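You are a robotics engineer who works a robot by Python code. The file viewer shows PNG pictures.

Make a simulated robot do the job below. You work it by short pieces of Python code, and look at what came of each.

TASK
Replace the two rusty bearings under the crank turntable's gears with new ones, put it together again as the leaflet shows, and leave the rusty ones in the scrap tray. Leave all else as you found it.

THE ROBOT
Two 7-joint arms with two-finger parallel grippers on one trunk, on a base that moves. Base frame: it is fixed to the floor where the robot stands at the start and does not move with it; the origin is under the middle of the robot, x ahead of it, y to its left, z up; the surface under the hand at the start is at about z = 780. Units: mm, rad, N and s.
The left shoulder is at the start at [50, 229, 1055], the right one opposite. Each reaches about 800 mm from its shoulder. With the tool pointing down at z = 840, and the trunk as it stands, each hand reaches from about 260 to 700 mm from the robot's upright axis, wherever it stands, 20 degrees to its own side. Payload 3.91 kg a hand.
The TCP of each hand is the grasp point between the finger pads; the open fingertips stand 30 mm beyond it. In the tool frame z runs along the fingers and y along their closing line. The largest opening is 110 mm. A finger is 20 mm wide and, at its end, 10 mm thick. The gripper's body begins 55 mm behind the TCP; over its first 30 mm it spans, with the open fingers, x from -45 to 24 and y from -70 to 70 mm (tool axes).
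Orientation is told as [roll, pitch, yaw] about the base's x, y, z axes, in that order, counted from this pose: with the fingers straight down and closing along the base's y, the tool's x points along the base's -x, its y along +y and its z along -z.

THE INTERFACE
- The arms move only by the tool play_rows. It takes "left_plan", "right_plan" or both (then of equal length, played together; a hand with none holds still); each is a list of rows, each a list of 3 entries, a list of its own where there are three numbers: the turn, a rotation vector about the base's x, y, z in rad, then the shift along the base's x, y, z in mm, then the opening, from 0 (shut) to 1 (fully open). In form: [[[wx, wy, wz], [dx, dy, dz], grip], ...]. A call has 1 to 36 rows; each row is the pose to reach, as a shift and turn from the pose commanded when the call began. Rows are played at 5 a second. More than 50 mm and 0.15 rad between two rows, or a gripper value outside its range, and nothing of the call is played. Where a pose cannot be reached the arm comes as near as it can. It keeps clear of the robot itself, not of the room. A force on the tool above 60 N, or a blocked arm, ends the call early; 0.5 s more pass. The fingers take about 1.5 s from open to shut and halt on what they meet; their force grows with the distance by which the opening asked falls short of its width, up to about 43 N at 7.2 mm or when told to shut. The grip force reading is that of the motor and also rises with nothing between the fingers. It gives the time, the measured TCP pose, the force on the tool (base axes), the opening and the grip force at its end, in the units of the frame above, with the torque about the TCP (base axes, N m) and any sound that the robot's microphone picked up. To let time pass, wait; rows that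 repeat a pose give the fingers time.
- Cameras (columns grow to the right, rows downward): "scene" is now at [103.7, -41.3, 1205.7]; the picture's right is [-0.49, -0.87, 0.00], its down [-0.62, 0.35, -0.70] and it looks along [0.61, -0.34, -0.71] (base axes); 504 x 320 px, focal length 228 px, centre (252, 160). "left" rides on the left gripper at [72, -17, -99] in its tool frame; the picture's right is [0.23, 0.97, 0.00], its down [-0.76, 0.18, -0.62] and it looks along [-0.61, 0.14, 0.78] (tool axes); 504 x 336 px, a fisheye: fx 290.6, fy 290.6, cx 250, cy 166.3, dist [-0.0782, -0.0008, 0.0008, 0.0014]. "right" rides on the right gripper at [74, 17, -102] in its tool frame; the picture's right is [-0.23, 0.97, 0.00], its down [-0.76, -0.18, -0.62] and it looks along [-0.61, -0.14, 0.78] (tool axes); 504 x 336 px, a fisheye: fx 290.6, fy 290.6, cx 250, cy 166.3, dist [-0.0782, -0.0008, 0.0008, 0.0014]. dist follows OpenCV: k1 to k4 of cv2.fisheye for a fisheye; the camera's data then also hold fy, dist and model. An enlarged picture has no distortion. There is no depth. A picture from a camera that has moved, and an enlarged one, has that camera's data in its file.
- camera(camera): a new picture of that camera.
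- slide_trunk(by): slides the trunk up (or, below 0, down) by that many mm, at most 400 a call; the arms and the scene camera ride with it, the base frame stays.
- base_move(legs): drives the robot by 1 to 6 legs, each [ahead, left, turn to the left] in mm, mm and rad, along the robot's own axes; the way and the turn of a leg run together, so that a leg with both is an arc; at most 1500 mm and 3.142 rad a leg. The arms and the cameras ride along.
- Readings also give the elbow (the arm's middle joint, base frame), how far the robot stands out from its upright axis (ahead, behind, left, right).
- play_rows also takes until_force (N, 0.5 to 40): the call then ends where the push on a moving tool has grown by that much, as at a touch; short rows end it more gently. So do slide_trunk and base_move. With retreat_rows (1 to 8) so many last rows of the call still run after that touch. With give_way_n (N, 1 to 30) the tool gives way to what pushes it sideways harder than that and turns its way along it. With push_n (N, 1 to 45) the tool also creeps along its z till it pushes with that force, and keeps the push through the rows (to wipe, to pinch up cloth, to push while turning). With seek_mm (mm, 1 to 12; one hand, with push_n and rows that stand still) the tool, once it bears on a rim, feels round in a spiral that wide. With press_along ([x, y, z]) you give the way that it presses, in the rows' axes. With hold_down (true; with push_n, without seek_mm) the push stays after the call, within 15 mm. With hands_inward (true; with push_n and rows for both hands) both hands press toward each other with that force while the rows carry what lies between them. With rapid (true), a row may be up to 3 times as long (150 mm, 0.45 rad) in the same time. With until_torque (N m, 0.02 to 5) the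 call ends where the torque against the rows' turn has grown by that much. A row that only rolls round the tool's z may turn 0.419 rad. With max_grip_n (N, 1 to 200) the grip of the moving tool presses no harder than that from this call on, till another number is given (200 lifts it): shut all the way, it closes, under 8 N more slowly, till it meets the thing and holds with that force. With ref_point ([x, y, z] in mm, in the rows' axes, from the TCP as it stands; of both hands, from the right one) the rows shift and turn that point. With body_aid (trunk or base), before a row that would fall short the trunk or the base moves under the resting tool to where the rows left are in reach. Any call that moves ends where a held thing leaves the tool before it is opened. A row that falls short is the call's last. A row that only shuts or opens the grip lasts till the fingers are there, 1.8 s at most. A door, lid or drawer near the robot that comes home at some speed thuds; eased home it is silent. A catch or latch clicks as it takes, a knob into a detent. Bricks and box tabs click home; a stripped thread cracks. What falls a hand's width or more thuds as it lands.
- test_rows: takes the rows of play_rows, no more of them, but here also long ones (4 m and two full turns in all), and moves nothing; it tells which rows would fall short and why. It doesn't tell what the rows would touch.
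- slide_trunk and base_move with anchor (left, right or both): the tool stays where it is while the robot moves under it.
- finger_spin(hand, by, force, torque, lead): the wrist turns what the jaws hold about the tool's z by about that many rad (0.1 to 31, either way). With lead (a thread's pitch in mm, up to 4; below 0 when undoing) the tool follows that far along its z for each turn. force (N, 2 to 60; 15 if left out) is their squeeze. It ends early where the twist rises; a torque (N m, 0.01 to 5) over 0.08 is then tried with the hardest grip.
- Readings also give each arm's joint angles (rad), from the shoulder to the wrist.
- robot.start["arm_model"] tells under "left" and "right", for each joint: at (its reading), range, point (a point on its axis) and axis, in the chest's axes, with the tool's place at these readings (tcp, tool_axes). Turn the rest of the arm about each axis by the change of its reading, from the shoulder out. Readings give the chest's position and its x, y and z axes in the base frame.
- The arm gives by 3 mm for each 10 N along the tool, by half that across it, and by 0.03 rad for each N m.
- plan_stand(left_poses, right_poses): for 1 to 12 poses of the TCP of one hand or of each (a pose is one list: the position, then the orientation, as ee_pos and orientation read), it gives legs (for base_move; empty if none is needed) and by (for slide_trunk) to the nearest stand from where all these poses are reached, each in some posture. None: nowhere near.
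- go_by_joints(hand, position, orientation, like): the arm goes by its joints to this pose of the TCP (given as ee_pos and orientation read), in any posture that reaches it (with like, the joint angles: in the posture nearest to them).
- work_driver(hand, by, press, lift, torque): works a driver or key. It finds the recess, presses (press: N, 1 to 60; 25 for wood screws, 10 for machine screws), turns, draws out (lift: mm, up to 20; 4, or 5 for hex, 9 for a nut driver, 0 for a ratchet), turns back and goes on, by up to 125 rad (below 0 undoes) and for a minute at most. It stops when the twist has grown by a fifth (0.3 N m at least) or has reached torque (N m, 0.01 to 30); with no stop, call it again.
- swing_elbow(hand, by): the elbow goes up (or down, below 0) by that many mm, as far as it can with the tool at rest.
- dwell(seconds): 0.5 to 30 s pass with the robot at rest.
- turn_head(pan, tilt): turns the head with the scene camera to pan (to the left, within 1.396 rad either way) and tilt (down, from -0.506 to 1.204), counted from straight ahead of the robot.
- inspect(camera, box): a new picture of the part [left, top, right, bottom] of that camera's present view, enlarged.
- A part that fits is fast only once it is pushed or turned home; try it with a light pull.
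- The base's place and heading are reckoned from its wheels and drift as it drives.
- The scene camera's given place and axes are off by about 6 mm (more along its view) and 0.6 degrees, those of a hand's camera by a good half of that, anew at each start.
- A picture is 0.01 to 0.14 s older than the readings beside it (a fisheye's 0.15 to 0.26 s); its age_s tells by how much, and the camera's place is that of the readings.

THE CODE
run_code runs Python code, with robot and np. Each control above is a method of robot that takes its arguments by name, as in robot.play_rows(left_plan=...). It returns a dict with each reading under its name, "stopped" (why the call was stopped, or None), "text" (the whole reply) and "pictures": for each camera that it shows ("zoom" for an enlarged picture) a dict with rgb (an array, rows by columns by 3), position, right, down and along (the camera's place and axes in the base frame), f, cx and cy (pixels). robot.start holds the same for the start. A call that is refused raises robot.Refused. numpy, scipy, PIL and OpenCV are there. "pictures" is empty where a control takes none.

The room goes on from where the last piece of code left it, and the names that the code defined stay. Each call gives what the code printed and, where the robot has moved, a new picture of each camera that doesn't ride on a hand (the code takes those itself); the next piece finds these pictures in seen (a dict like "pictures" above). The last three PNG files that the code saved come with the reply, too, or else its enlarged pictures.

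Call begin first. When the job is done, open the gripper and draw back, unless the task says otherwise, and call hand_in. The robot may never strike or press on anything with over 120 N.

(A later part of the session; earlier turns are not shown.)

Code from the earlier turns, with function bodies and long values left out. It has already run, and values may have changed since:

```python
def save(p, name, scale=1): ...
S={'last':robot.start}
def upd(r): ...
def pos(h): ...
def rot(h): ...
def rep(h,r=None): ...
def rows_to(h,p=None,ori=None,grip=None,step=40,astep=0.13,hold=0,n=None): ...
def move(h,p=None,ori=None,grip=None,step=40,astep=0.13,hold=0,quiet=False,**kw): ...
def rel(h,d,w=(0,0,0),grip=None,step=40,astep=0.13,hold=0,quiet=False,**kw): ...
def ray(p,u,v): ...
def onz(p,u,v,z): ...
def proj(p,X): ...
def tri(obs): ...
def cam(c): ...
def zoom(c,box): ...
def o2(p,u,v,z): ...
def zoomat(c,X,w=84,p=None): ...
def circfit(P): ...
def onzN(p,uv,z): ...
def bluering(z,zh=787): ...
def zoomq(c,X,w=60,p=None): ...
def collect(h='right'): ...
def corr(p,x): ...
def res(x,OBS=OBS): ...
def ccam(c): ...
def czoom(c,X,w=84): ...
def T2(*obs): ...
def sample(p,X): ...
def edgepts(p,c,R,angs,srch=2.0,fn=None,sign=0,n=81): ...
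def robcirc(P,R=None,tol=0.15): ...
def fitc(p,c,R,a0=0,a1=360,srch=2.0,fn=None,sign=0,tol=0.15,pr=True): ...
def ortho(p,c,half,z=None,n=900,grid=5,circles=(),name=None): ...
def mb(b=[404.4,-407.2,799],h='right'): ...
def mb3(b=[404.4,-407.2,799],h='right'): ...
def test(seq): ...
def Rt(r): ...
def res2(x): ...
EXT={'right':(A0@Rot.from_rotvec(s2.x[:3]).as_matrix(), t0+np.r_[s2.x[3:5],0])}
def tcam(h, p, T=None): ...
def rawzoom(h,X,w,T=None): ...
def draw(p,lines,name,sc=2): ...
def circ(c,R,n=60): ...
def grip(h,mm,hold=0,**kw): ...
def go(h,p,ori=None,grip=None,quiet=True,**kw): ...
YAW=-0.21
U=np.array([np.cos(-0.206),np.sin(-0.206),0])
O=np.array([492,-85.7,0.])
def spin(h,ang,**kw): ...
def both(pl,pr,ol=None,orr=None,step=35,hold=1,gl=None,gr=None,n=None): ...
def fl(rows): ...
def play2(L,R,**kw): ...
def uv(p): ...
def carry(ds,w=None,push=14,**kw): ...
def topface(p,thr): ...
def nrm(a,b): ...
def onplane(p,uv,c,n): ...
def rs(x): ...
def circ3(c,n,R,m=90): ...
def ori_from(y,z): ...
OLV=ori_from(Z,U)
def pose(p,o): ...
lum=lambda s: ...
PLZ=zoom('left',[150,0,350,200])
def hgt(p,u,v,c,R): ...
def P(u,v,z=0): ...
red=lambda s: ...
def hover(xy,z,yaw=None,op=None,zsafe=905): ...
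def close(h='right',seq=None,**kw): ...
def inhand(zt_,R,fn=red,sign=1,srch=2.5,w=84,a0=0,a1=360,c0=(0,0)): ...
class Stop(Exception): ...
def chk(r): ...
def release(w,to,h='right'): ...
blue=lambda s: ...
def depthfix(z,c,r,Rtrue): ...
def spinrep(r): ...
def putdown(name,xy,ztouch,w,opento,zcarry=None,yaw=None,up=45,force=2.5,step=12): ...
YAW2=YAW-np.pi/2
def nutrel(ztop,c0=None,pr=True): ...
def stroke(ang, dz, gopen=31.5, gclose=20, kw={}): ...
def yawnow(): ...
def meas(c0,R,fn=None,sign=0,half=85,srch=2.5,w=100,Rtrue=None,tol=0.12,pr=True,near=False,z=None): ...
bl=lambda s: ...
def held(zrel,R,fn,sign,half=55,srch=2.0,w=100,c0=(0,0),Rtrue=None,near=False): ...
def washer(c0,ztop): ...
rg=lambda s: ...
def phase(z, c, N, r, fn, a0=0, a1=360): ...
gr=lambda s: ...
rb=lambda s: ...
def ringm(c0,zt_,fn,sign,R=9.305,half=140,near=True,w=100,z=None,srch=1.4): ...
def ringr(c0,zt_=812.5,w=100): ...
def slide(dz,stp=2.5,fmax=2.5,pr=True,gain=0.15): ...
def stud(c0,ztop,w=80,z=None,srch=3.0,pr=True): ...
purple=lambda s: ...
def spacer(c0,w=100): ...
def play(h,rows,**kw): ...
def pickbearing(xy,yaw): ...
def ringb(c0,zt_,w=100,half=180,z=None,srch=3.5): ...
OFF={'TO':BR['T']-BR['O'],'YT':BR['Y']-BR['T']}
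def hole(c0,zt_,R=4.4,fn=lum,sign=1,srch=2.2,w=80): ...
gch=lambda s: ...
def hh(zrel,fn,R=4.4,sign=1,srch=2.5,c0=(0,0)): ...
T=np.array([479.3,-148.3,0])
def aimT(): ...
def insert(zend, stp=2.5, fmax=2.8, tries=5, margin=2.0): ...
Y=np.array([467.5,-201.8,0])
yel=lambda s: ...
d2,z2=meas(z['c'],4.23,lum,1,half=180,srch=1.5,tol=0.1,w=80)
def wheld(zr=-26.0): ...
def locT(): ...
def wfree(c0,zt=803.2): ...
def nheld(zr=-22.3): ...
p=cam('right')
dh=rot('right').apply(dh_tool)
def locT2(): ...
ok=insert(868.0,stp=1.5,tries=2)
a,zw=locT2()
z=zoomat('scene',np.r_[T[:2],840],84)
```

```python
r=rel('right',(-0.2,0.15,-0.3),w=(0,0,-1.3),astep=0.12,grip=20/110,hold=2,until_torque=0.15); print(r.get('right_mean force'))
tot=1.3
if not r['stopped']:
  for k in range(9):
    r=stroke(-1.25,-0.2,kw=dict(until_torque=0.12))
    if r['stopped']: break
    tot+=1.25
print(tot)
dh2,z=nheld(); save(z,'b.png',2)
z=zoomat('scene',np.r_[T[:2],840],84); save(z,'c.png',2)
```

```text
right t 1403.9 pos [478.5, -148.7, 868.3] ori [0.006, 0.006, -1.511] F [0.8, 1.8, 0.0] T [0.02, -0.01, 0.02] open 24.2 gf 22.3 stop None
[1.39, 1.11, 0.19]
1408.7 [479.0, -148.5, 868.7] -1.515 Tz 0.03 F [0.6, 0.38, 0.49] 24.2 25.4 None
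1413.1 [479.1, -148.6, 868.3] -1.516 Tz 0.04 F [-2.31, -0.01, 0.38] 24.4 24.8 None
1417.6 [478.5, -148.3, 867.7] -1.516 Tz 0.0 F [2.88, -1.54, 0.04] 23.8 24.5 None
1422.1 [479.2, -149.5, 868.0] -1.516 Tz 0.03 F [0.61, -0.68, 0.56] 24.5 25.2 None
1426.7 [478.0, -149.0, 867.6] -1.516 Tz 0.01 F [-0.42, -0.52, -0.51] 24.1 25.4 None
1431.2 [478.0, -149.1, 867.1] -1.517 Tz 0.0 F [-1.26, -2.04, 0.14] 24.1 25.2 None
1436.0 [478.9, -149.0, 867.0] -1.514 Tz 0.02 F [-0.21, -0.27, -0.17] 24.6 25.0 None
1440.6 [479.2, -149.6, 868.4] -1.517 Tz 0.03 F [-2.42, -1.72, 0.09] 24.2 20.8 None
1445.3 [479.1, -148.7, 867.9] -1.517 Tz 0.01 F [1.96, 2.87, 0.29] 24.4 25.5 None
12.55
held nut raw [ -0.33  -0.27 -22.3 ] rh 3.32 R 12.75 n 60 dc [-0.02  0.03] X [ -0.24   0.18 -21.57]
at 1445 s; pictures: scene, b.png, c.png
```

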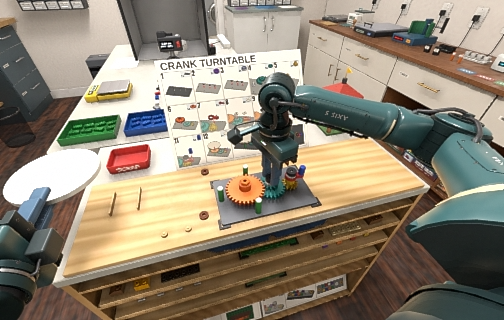

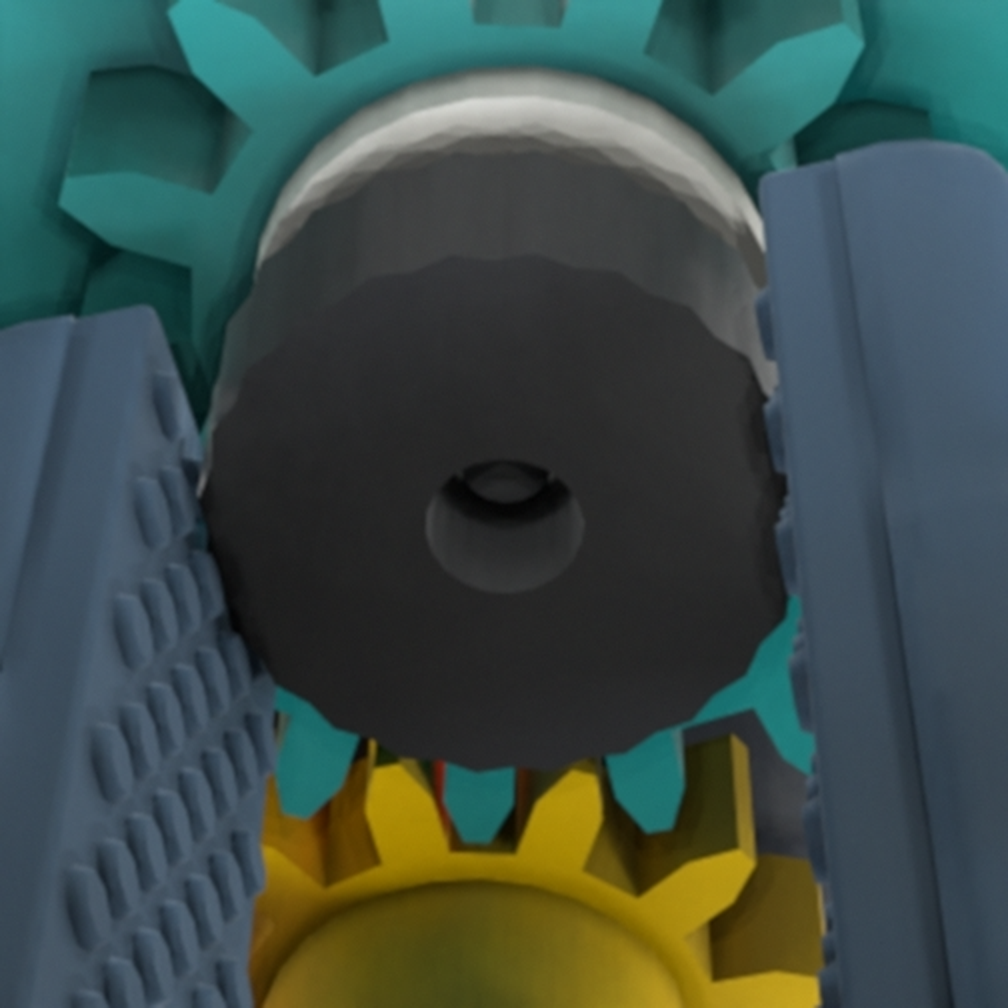

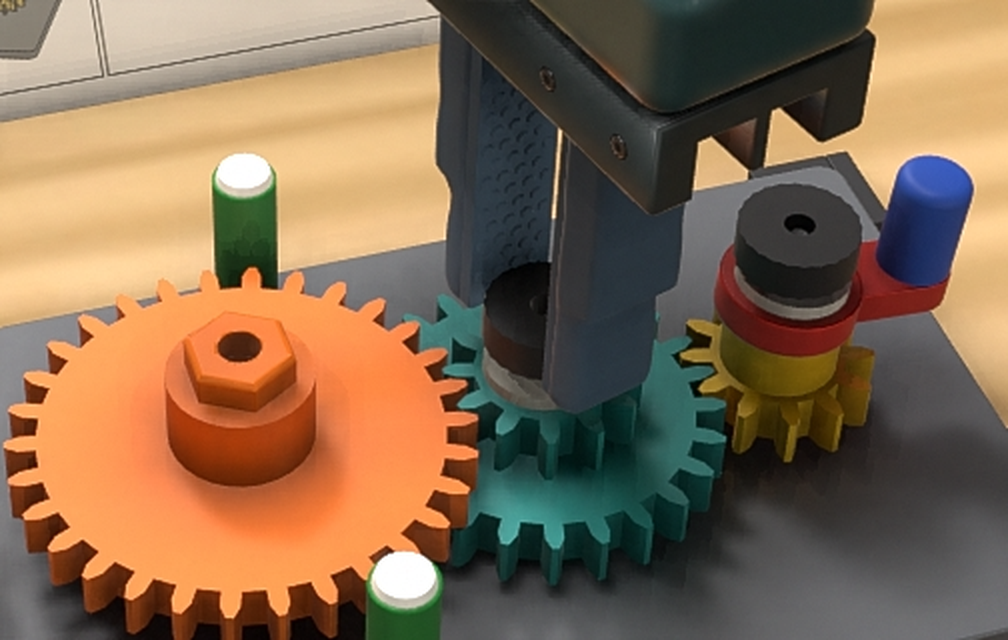

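```python
for k in range(14):
    r=stroke(-1.25,-0.2,kw=dict(until_torque=0.12))
    if r['stopped']: break
    tot+=1.25
print(tot)
dh2,z=nheld(); save(z,'b.png',2)
z=zoomat('scene',np.r_[T[:2],840],84); save(z,'c.png',2)
```

```text
1450.5 [479.6, -148.3, 867.7] -1.512 Tz -0.01 F [-0.53, 0.15, -0.32] 24.3 24.4 None
1455.8 [479.3, -148.2, 867.2] -1.519 Tz 0.05 F [-1.77, -2.4, -0.01] 24.3 25.0 None
1460.3 [478.0, -148.4, 866.6] -1.512 Tz 0.02 F [-0.72, -0.28, 0.12] 24.4 24.9 None
1465.1 [477.9, -148.8, 866.3] -1.518 Tz 0.03 F [-1.86, -1.59, -0.05] 24.0 21.4 None
1470.4 [478.9, -148.5, 866.8] -1.516 Tz 0.02 F [-1.56, -0.65, 0.07] 24.4 25.3 None
1475.7 [479.4, -149.4, 865.3] -1.517 Tz 0.04 F [-0.66, -0.2, 0.38] 24.1 25.2 None
1480.6 [478.6, -148.8, 866.1] -1.519 Tz 0.03 F [-1.62, -2.7, 0.24] 24.4 24.9 None
1485.2 [477.7, -148.7, 865.6] -1.522 Tz 0.02 F [-2.08, -2.16, -0.06] 24.6 26.0 None
1490.5 [479.0, -147.7, 864.2] -1.514 Tz -0.01 F [-1.14, -0.68, -0.34] 24.1 20.9 None
1495.6 [477.9, -148.4, 864.7] -1.284 Tz -0.08 F None 24.1 23.5 stopped in row 7 (right hand): the torque grew by the amount asked; the commanded pose is now the measured one
23.8
held nut raw [ -0.5    0.87 -22.3 ] rh 3.30 R 12.73 n 68 dc [-0.   -0.09] X [ -0.51   1.2  -21.78]
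at 1496 s; pictures: scene, b.png, c.png
```

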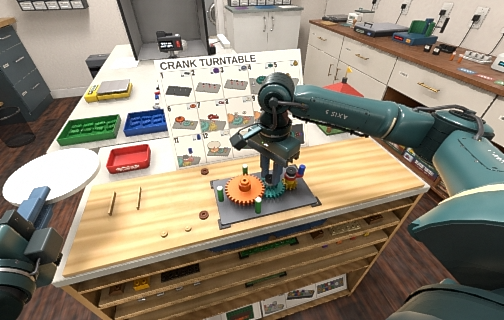

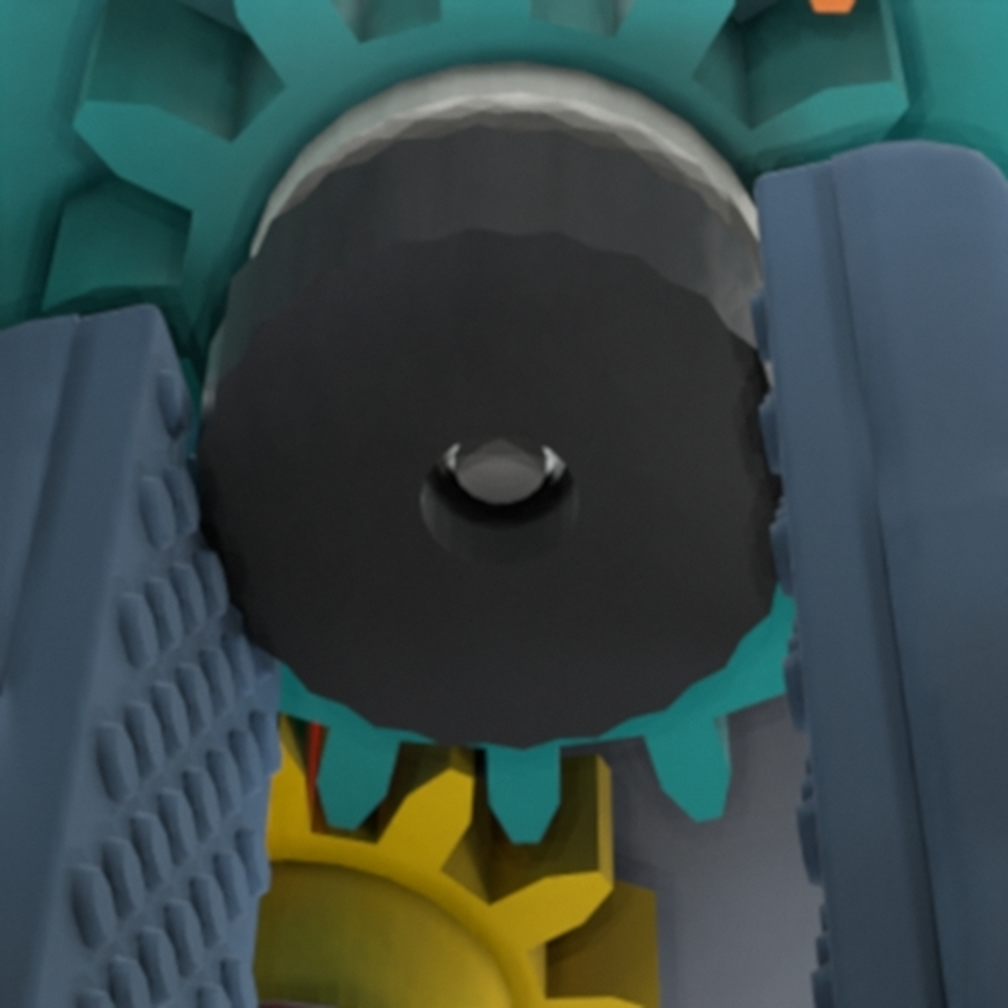

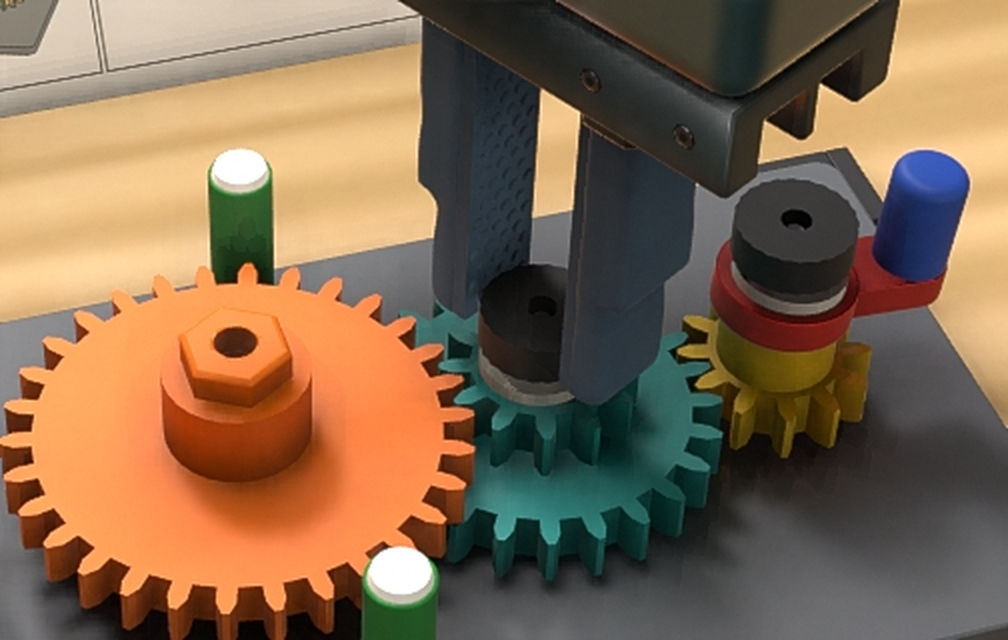

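```python
rel('right',(0,0,0),grip=15/110,hold=2)
for k in range(10):
    r=rel('right',(0,0,-0.01),w=(0,0,-0.06),hold=3,quiet=True)
    ts=[r['right_wrist_torque'][2]]
    for j in range(2):
        ts.append(rel('right',(0,0,0),hold=0,quiet=True)['right_wrist_torque'][2])
    print(r['right_orientation'][2],ts,r['right_mean force'],r['right_opening'],r['right_grasp_force'],[l for l in r['text'].split('\n') if 'sound' in l.lower() or 'heard' in l.lower()])
    if abs(np.mean(ts))>0.30: break
```

```text
right t 1496.6 pos [477.9, -148.4, 864.8] ori [-0.001, -0.001, -1.277] F [-0.5, -0.7, -1.1] T [0.01, 0.01, 0.0] open 24.0 gf 41.4 stop None
-1.335 [0.14, 0.09, 0.13] [-0.12, 0.44, -0.02] 24.0 42.3 []
-1.395 [0.13, 0.14, 0.15] [-0.7, -0.36, -0.06] 24.0 42.6 []
-1.454 [0.14, 0.16, 0.17] [0.03, 0.14, 0.07] 24.0 41.5 []
-1.51 [0.2, 0.17, 0.17] [0.38, 0.12, 0.22] 24.0 41.4 []
-1.565 [0.24, 0.22, 0.2] [0.09, -0.54, 2.42] 24.0 42.4 []
-1.63 [0.29, 0.27, 0.27] [-2.49, 0.69, 0.44] 24.0 41.9 []
-1.689 [0.28, 0.28, 0.3] [-4.18, -0.52, 0.65] 24.0 41.6 []
-1.739 [0.37, 0.37, 0.42] [-3.17, 0.25, 0.29] 24.0 41.7 []
at 1509 s; pictures: scene
```

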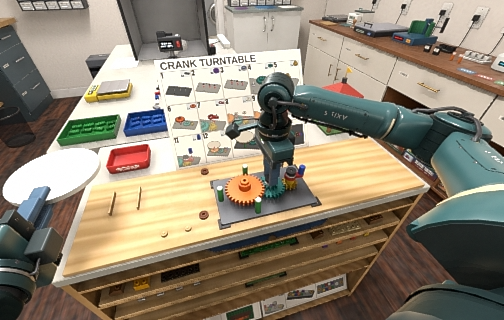

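```python
r=play('right',[[(0,0,0),(0,0,0),m/110] for m in (20,23,27,32,32)]); rep('right')
rel('right',(0,0,45),step=6,hold=1,grip=36/110)
move('right',[O[0]+1,O[1],912],[0,0,YAW],step=20,astep=0.12,grip=50/110,hold=1)
d,z=hole(O,850.3); save(z,'a.png',2)
dN,zN=nutrel(843,T)
p=cam('right'); save(p,'b.png',2)
z2=zoomat('scene',np.r_[T[:2],820],170); save(z2,'c.png',2)
```

```text
right t 1510.0 pos [478.7, -149.1, 865.1] ori [-0.004, -0.003, -1.758] F [0.2, -0.7, 0.4] T [-0.01, 0.0, 0.01] open 32.5 gf 0.1 stop None
right t 1512.0 pos [479.5, -148.5, 909.6] ori [-0.004, -0.003, -1.758] F [0.0, 0.1, 0.6] T [-0.01, -0.01, 0.02] open 36.3 gf 0.0 stop None
right t 1515.0 pos [493.0, -85.7, 914.2] ori [0.003, 0.005, -0.207] F [0.5, 0.0, 0.2] T [0.02, 0.0, 0.04] open 50.5 gf 0.1 stop None
circle [494.89 -83.44] z 850.3 R 4.46 e 0.036 93 / 180
   X [494.89 -83.44 850.3 ] rel [  1.15   1.94 -63.67]
Traceback (most recent call last):
  File "code165", line 5, in <module>
    dN,zN=nutrel(843,T)
          ~~~~~~^^^^^^^
  File "code67", line 8, in nutrel
    ch,rh=fitc(z,np.array([c0[0],c0[1],ztop]),3.27,srch=2.6,fn=lum,sign=1,pr=False,tol=0.12)
          ~~~~^^^^^^^^^^^^^^^^^^^^^^^^^^^^^^^^^^^^^^^^^^^^^^^^^^^^^^^^^^^^^^^^^^^^^^^^^^^^^^
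  File "code17", line 37, in fitc
    cc,r,e,inl=robcirc(P,R,tol)
               ~~~~~~~^^^^^^^^^
  File "code17", line 28, in robcirc
    I=rng.choice(len(P),3,replace=False)
ValueError: a must be a positive integer unless no samples are taken
at 1515 s; pictures: scene, a.png
```

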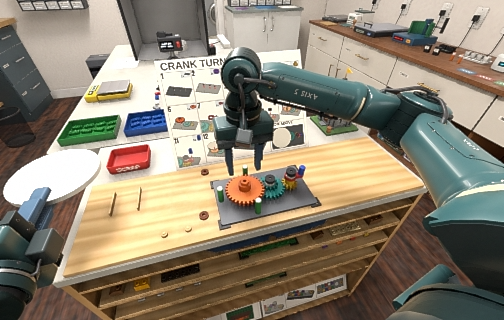

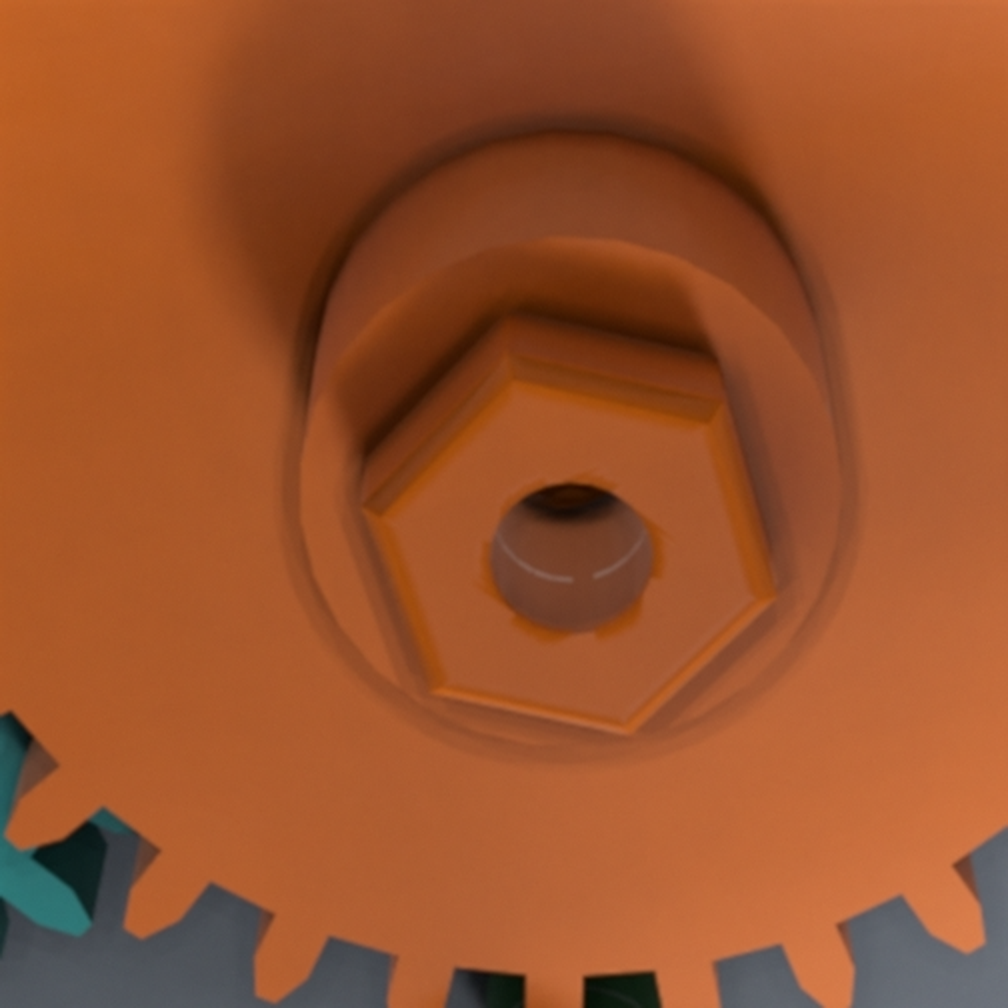

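```python
cs=[(513,380),(709,424),(765,597),(626,724),(439,687),(386,518)]
X=np.array([o2(z,u,v,850.3) for u,v in cs]); c=X.mean(0); print(c, z['c'])
an=np.degrees(np.arctan2(X[:,1]-c[1],X[:,0]-c[0])); print(an, np.linalg.norm(X[:,:2]-c[:2],axis=1))
print('heading mod 60',((an+11.8+30)%60-30)-11.8, 'U',np.degrees(np.arctan2(U[1],U[0])))
p=cam('right'); save(p,'b.png',2)
pl=cam('left'); save(pl,'c.png',2)
zl=zoom('left',[150,0,350,200]); save(zl,'a.png',2)
print(type(PLZ))
rep('left'); print(S['last']['left_joint angles'],OLV, S['last']['left_elbow'])
```

```text
[494.9  -83.28 850.3 ] [494.89 -83.44 850.3 ]
[ 172.64  112.15   52.98   -8.17  -68.63 -127.82] [10.62 10.56 10.81 10.54 10.81 10.39]
heading mod 60 [-7.36 -7.85 -7.02 -8.17 -8.63 -7.82] U -11.802930579694959
<class 'dict'>
left t 1515.0 pos [500.7, 261.2, 952.5] ori [1.575, -0.003, -1.78] F [-0.6, 0.2, -0.4] T [0.02, 0.05, 0.01] open 9.2 gf 43.2 stop None
[1.016, 0.997, -1.52, 2.409, -0.536, -1.211, 0.059] Rotation.from_matrix(array([[-0.2 ,  0.  , -0.98],
                            [-0.98,  0.  ,  0.2 ],
                            [ 0.  ,  1.  ,  0.  ]])) [253.0, 594.8, 977.0]
at 1515 s; pictures: b.png, c.png, a.png
```

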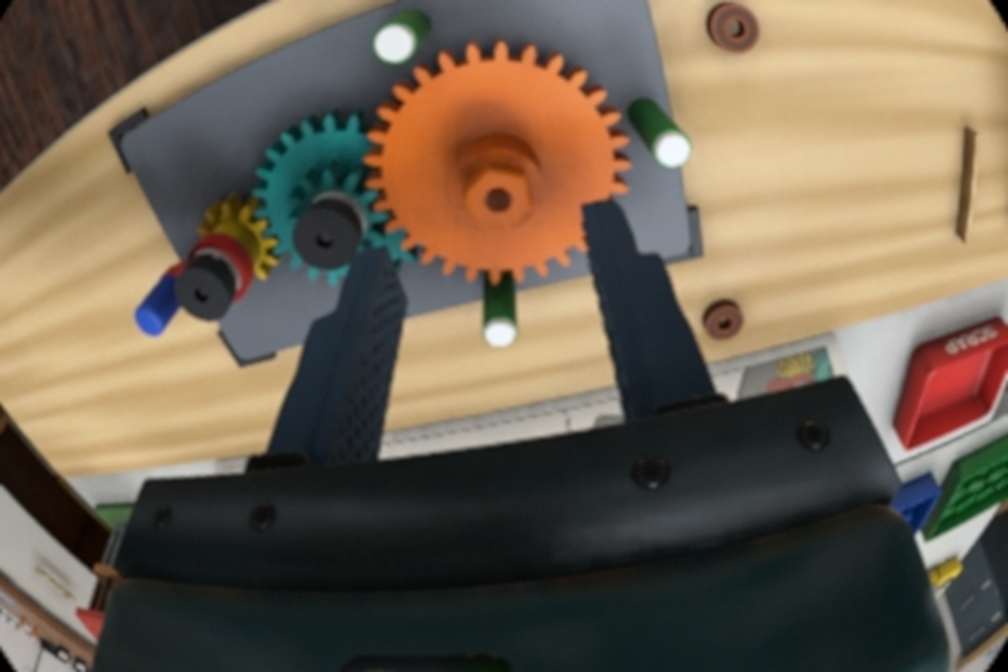

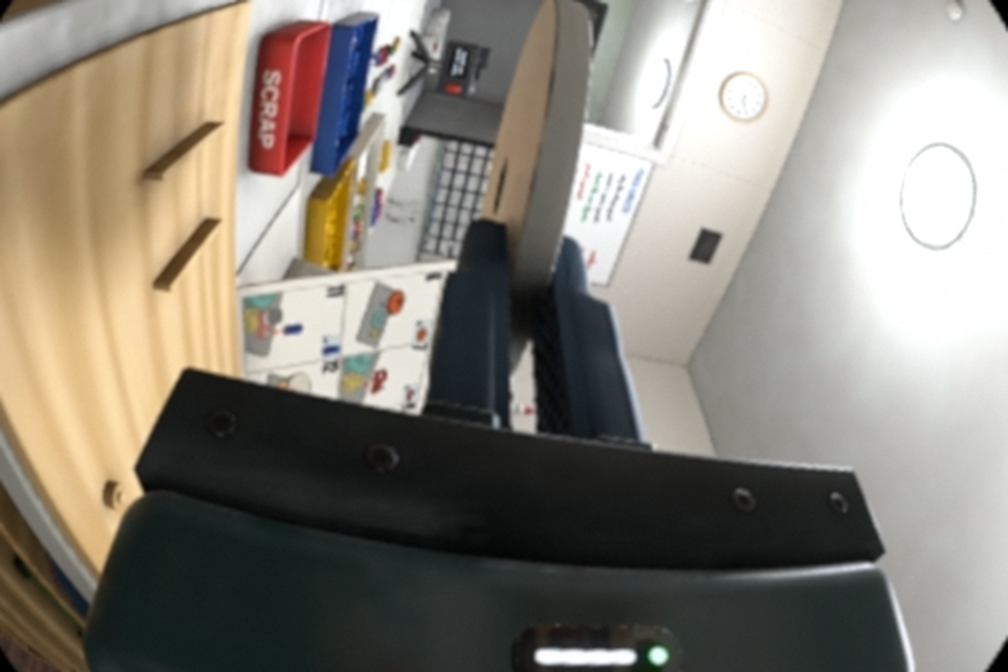

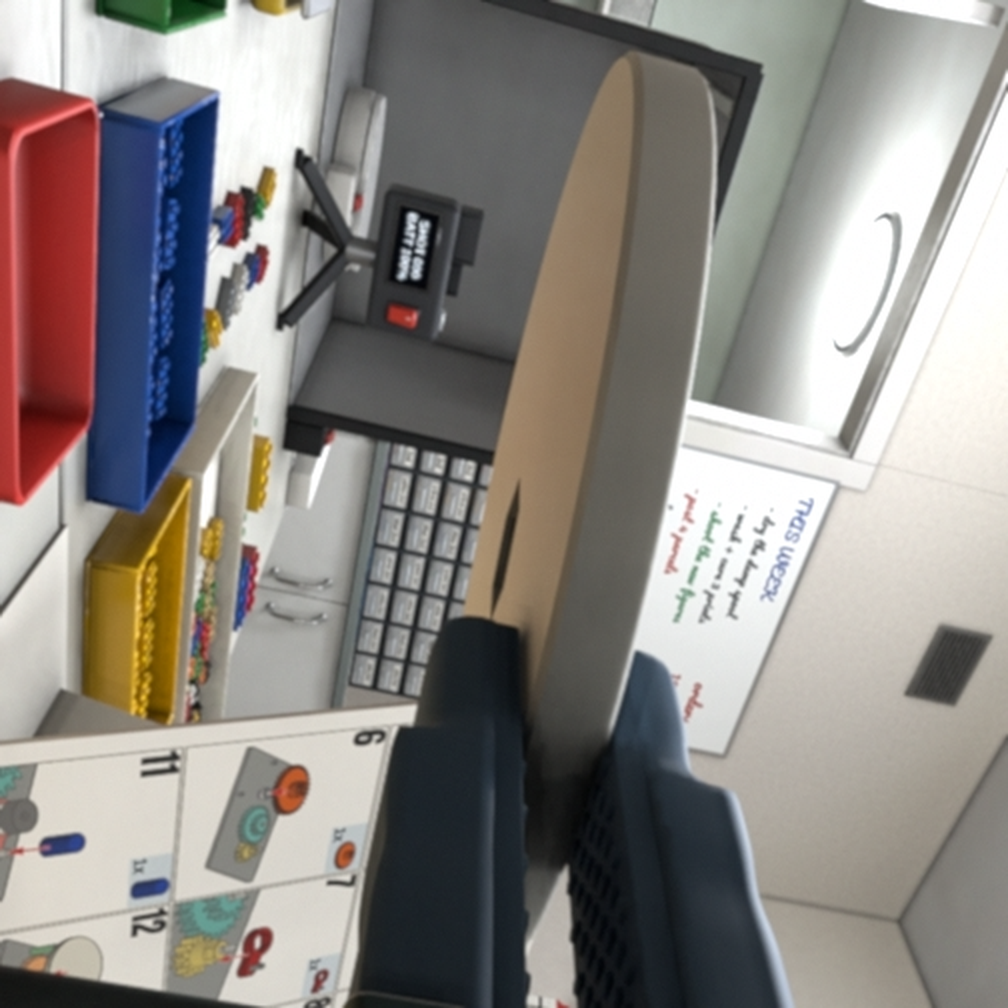

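```python
from PIL import Image
a=Image.fromarray(PLZ['rgb']); b=Image.fromarray(zl['rgb'])
im=Image.new('RGB',(1008*1,504)); im.paste(a.resize((504,504)),(0,0)); im.paste(b.resize((504,504)),(504,0)); im.save('a.png')
Image.blend(a,b,0.5).resize((1008,1008)).save('b.png')
RL=Rt(OLV); print(RL)
soc=np.array([-2.1,-5,76.3])
tgt=np.r_[O[:2]+[0.7,0.5],844.5]-RL@soc; print(tgt)
eu=OLV.as_euler('xyz')
for zz in (0,):
    r=robot.plan_stand(left_poses=[list(tgt)+list(eu),list(tgt+[0,0,40])+list(eu),list(tgt-60*U)+list(eu)])
    print(r['text'][:800])
print(S['last']['text'])
```

```text
[[ 0.2   0.    0.98]
 [ 0.98  0.   -0.2 ]
 [ 0.    1.    0.  ]]
[418.44 -67.54 849.5 ]
legs: [[-75.0, 0.0, 0.0]]
by: 0.0
time: 1515.0
left_ee_pos: [500.7, 261.2, 952.5]
left_orientation: [1.575, -0.003, -1.78]
left_ft_force: [-0.6, 0.2, -0.4]
left_wrist_torque: [0.02, 0.05, 0.01]
left_opening: 9.2
left_grasp_force: 43.2
left_joint angles: [1.016, 0.997, -1.52, 2.409, -0.536, -1.211, 0.059]
left_elbow: [253.0, 594.8, 977.0]
right_ee_pos: [493.0, -85.7, 914.2]
right_orientation: [0.003, 0.005, -0.207]
right_ft_force: [0.5, 0.0, 0.2]
right_wrist_torque: [0.02, 0.0, 0.04]
right_opening: 50.5
right_grasp_force: 0.1
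right_joint angles: [1.365, 0.794, -1.208, 1.838, -1.649, 1.813, -1.927]
right_elbow: [318.1, -319.7, 1030.9]
right joints allow a turn about the tool's z of: [4.887, -1.047]
trunk travel left (down, up): [-291.0, 212.0]
robot x, y, heading: [42.2, 115.5, -0.005]
stands out: [497.0, 295.0, 538.0, 506.0]
chest position: [42.3, 115.6, 1072.9]
chest axes: [[1.0, -0.0004, -0.0001], [0.0004, 1.0, -0.0001], [0.0001, 0.0001, 1.0]]
head pan, tilt: [-0.497, 0.7]
at 1515 s; pictures: scene, a.png, b.png
```

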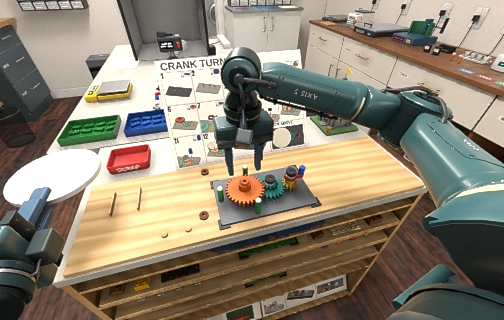

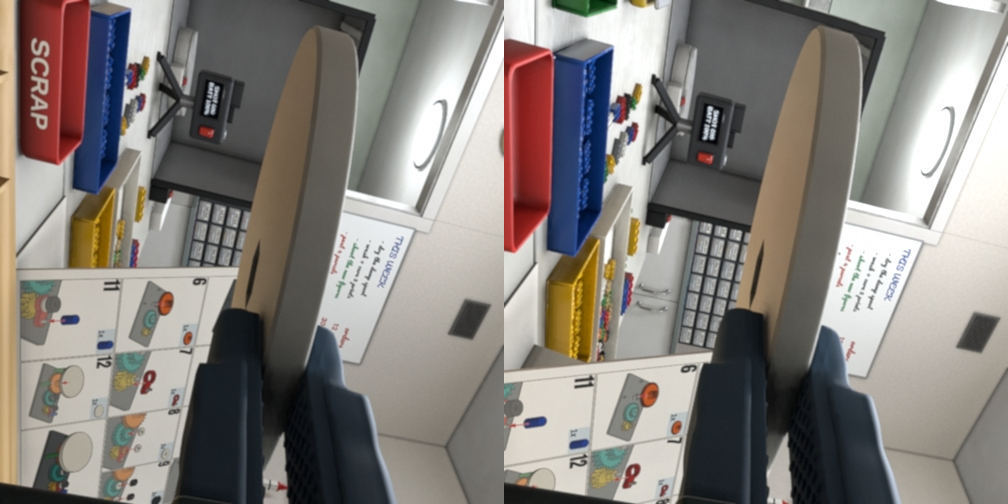

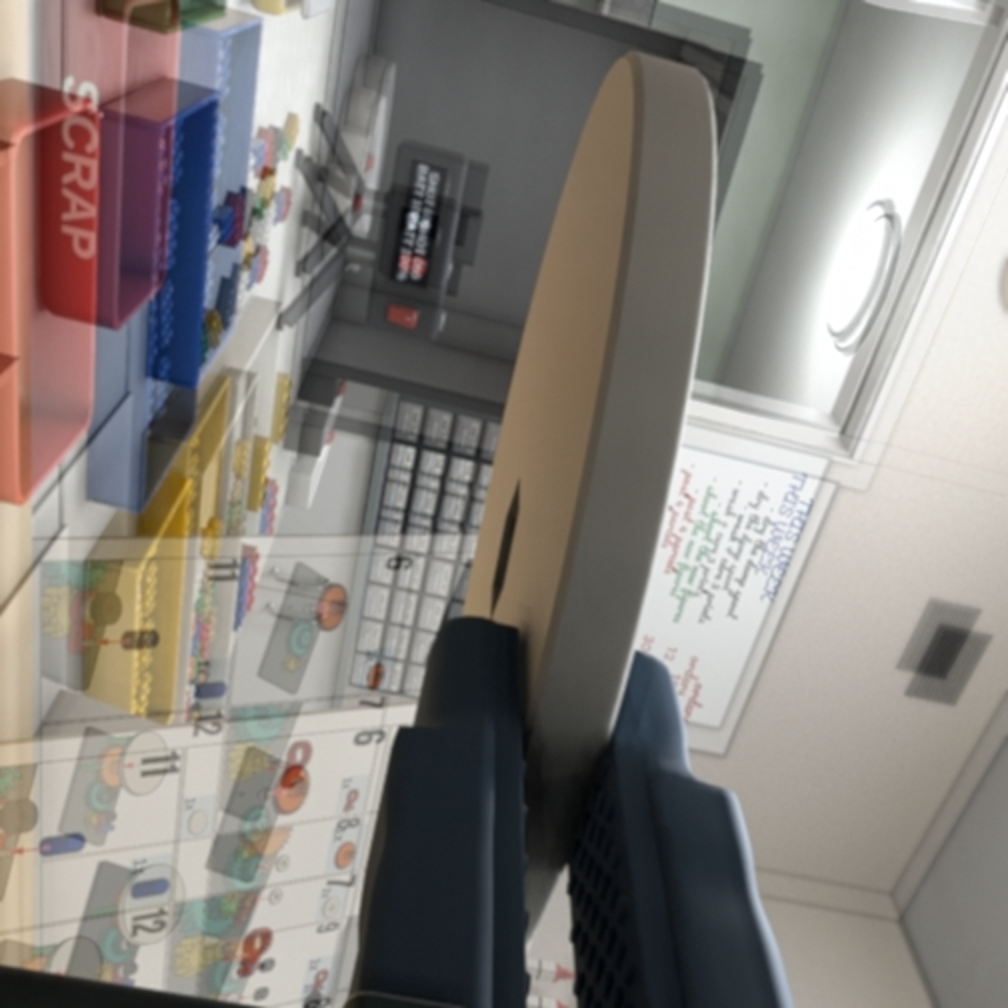

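```python
move('right',[O[0]-10,O[1]-120,950],[0,0,YAW-0.3],step=25)
move('right',[450,-290,960],[0,0,-0.9],step=25)
pL=pos('left')
for bx,by in [(-80,-100),(-130,-100),(-130,-160),(-130,-220),(-180,-160),(-180,-220),(-100,-220)]:
    t=tgt-np.array([bx,by,0])
    pts=[t+[0,0,100],t+[0,0,30],t,t-60*U]
    rows=[[[0,0,0],list(q-pL),0.0] for q in pts]
    r=robot.test_rows(left_plan=rows); print(bx,by,r['text'][:420].replace('\n',' | '))
```

```text
right t 1516.5 pos [482.1, -207.2, 949.9] ori [-0.001, 0.0, -0.516] F [0.3, -0.9, -0.1] T [0.02, 0.02, 0.01] open 50.5 gf 0.0 stop None
right t 1517.7 pos [449.9, -289.2, 957.8] ori [0.007, -0.002, -0.899] F [-0.6, 0.7, 0.5] T [0.0, -0.03, -0.01] open 50.5 gf 0.1 stop None
-80 -100 every row is in reach
-130 -100 every row is in reach
-130 -160 every row is in reach
-130 -220 every row is in reach
-180 -160 every row is in reach
-180 -220 every row is in reach
-100 -220 every row is in reach
at 1518 s; pictures: scene
```

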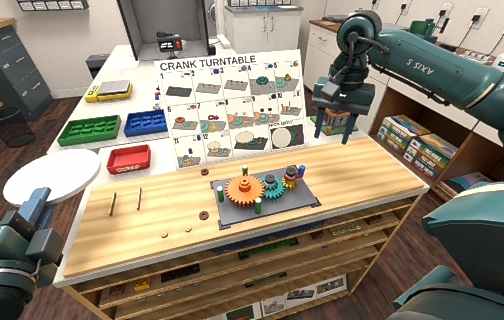

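```python
r=robot.base_move(legs=[[-130,-160,0.005]]); upd(r); print(r['stopped']); rep('left'); rep('right'); print(r['robot x, y, heading'])
r=robot.turn_head(pan=-0.08,tilt=0.62); upd(r)
zl=zoom('left',[150,0,350,200]); Image.blend(Image.fromarray(PLZ['rgb']),Image.fromarray(zl['rgb']),0.5).resize((1008,1008)).save('b.png')
```

```text
None
left t 1519.8 pos [373.2, 105.4, 949.6] ori [1.574, -0.001, -1.776] F [-0.3, 0.2, -0.9] T [0.02, 0.03, 0.0] open 9.2 gf 43.3 stop None
right t 1519.8 pos [325.2, -444.4, 957.8] ori [0.003, -0.004, -0.892] F [0.6, 0.0, -0.9] T [0.0, 0.0, 0.02] open 50.5 gf 0.0 stop None
[-80.0, -43.1, -0.003]
at 1521 s; pictures: scene, b.png
```

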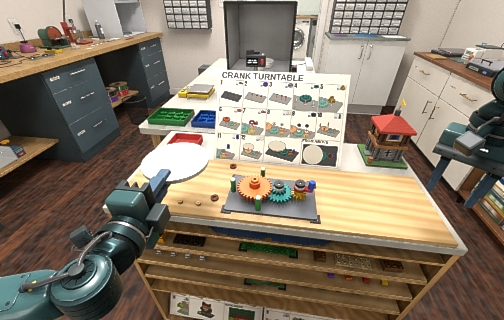

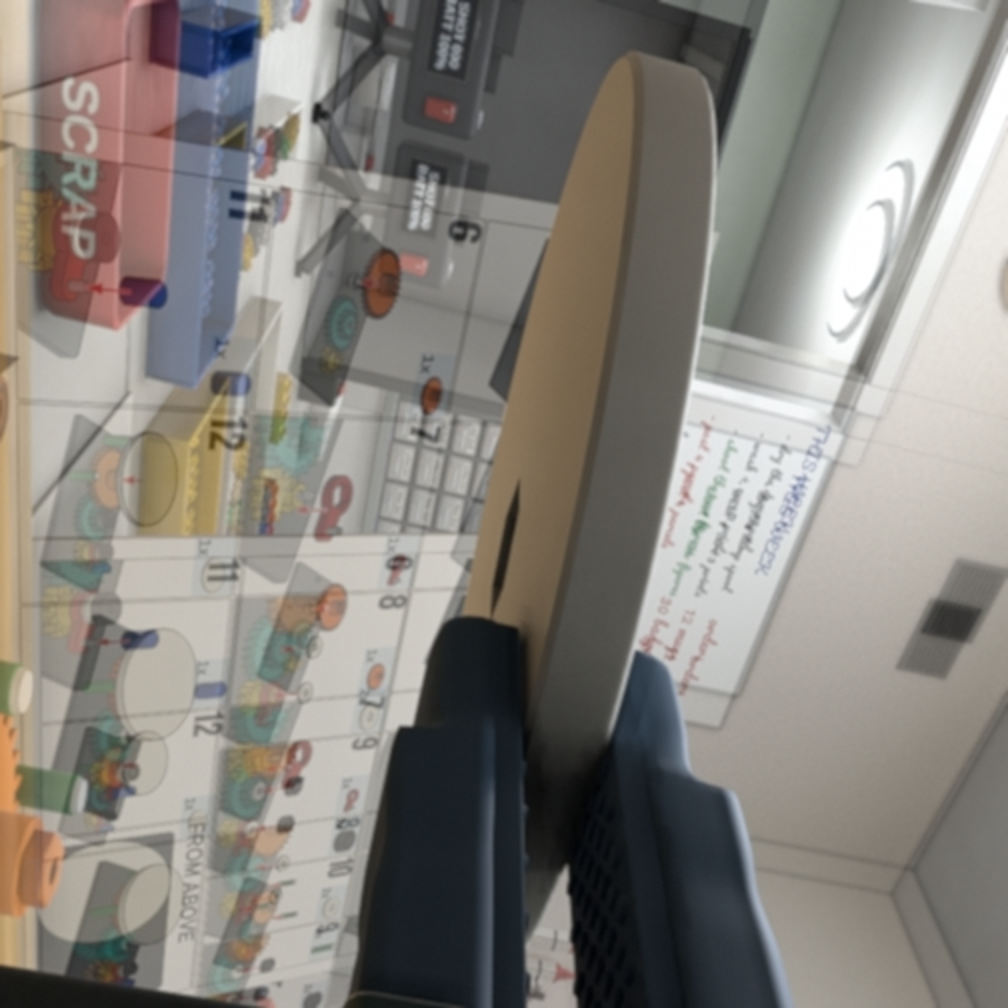

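```python
from scipy.spatial.transform import Rotation as Rot
A_,t_=EXT['right']; print(t_)
Rb=Rot.from_euler('xyz',[0,0,YAW2])
th=np.radians(22); d_t=np.array([-np.sin(th)*0.974,-np.sin(th)*0.225,np.cos(th)])
d_b=Rt(Rb)@d_t; ax=np.cross(d_b,[0,0,-1]); Rc=Rot.from_rotvec(ax/np.linalg.norm(ax)*th)*Rb
camp=np.r_[O[:2],1100]; tcpc=camp-Rt(Rc)@np.array([74,17,-102.]); print(tcpc,Rc.as_euler('xyz'),Rt(Rc))
pR=pos('right'); w=(Rc*rot('right').inv()).as_rotvec()
r=robot.test_rows(right_plan=[[list(w*0.5),list((tcpc-pR)*0.5+[0,0,20]),0.5],[list(w),list(tcpc-pR),1.0]]); print(r['text'][:400])
if 'every row' in r['text']:
    move('right',[430,-300,1000],[0,0,-1.3],step=25,astep=0.1,quiet=True)
    move('right',tcpc,Rc.as_euler('xyz'),grip=1.0,step=20,astep=0.1,hold=3)
    p=cam('right'); save(p,'b.png',2)
```

```text
[  78.6    19.9  -104.21]
[ 478.46 -114.9   976.98] [ 0.09  0.37 -1.76] [[ 0.18  0.97  0.16]
 [ 0.91 -0.22  0.34]
 [ 0.36  0.08 -0.93]]
every row is in reach
right t 1526.5 pos [477.4, -113.4, 975.1] ori [0.093, 0.376, -1.756] F [0.3, -0.6, 0.3] T [-0.02, -0.03, 0.0] open 109.8 gf 0.1 stop None
at 1527 s; pictures: scene, b.png
```

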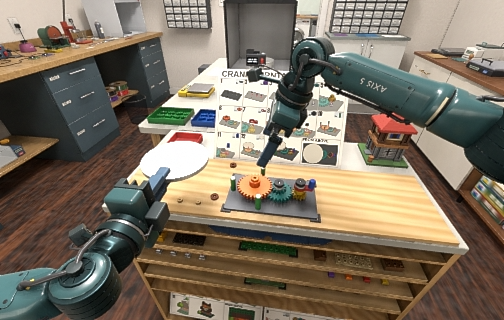

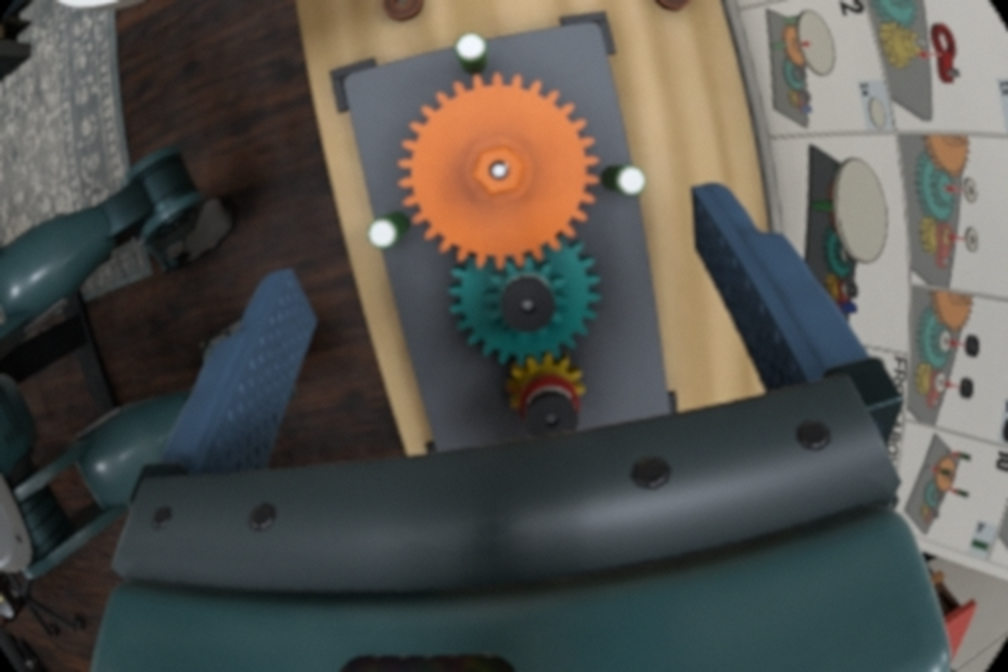

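```python
def zrel(X,w):
    return rawzoom('right',np.array(X,float),w)
zO=zrel(np.r_[O[:2],850.3],84); print(zO['position'],zO['tcp'])
cO,rO=fitc(zO,np.r_[O[:2],850.3],4.4,srch=5,fn=lum,sign=0,tol=0.12)
save(zO,'a.png',2)
zY=zrel(np.r_[Y[:2],853.3],84); save(zY,'b.png',2)
zW=zrel(np.r_[O[:2],850.3],220); save(zW,'c.png',2)
```

```text
[ 494.77  -82.   1102.58] [ 478.48 -113.88  975.49]
circle [495.27 -85.14] z 850.3 R 3.40 e 0.041 107 / 180
at 1527 s; pictures: a.png, b.png, c.png
```

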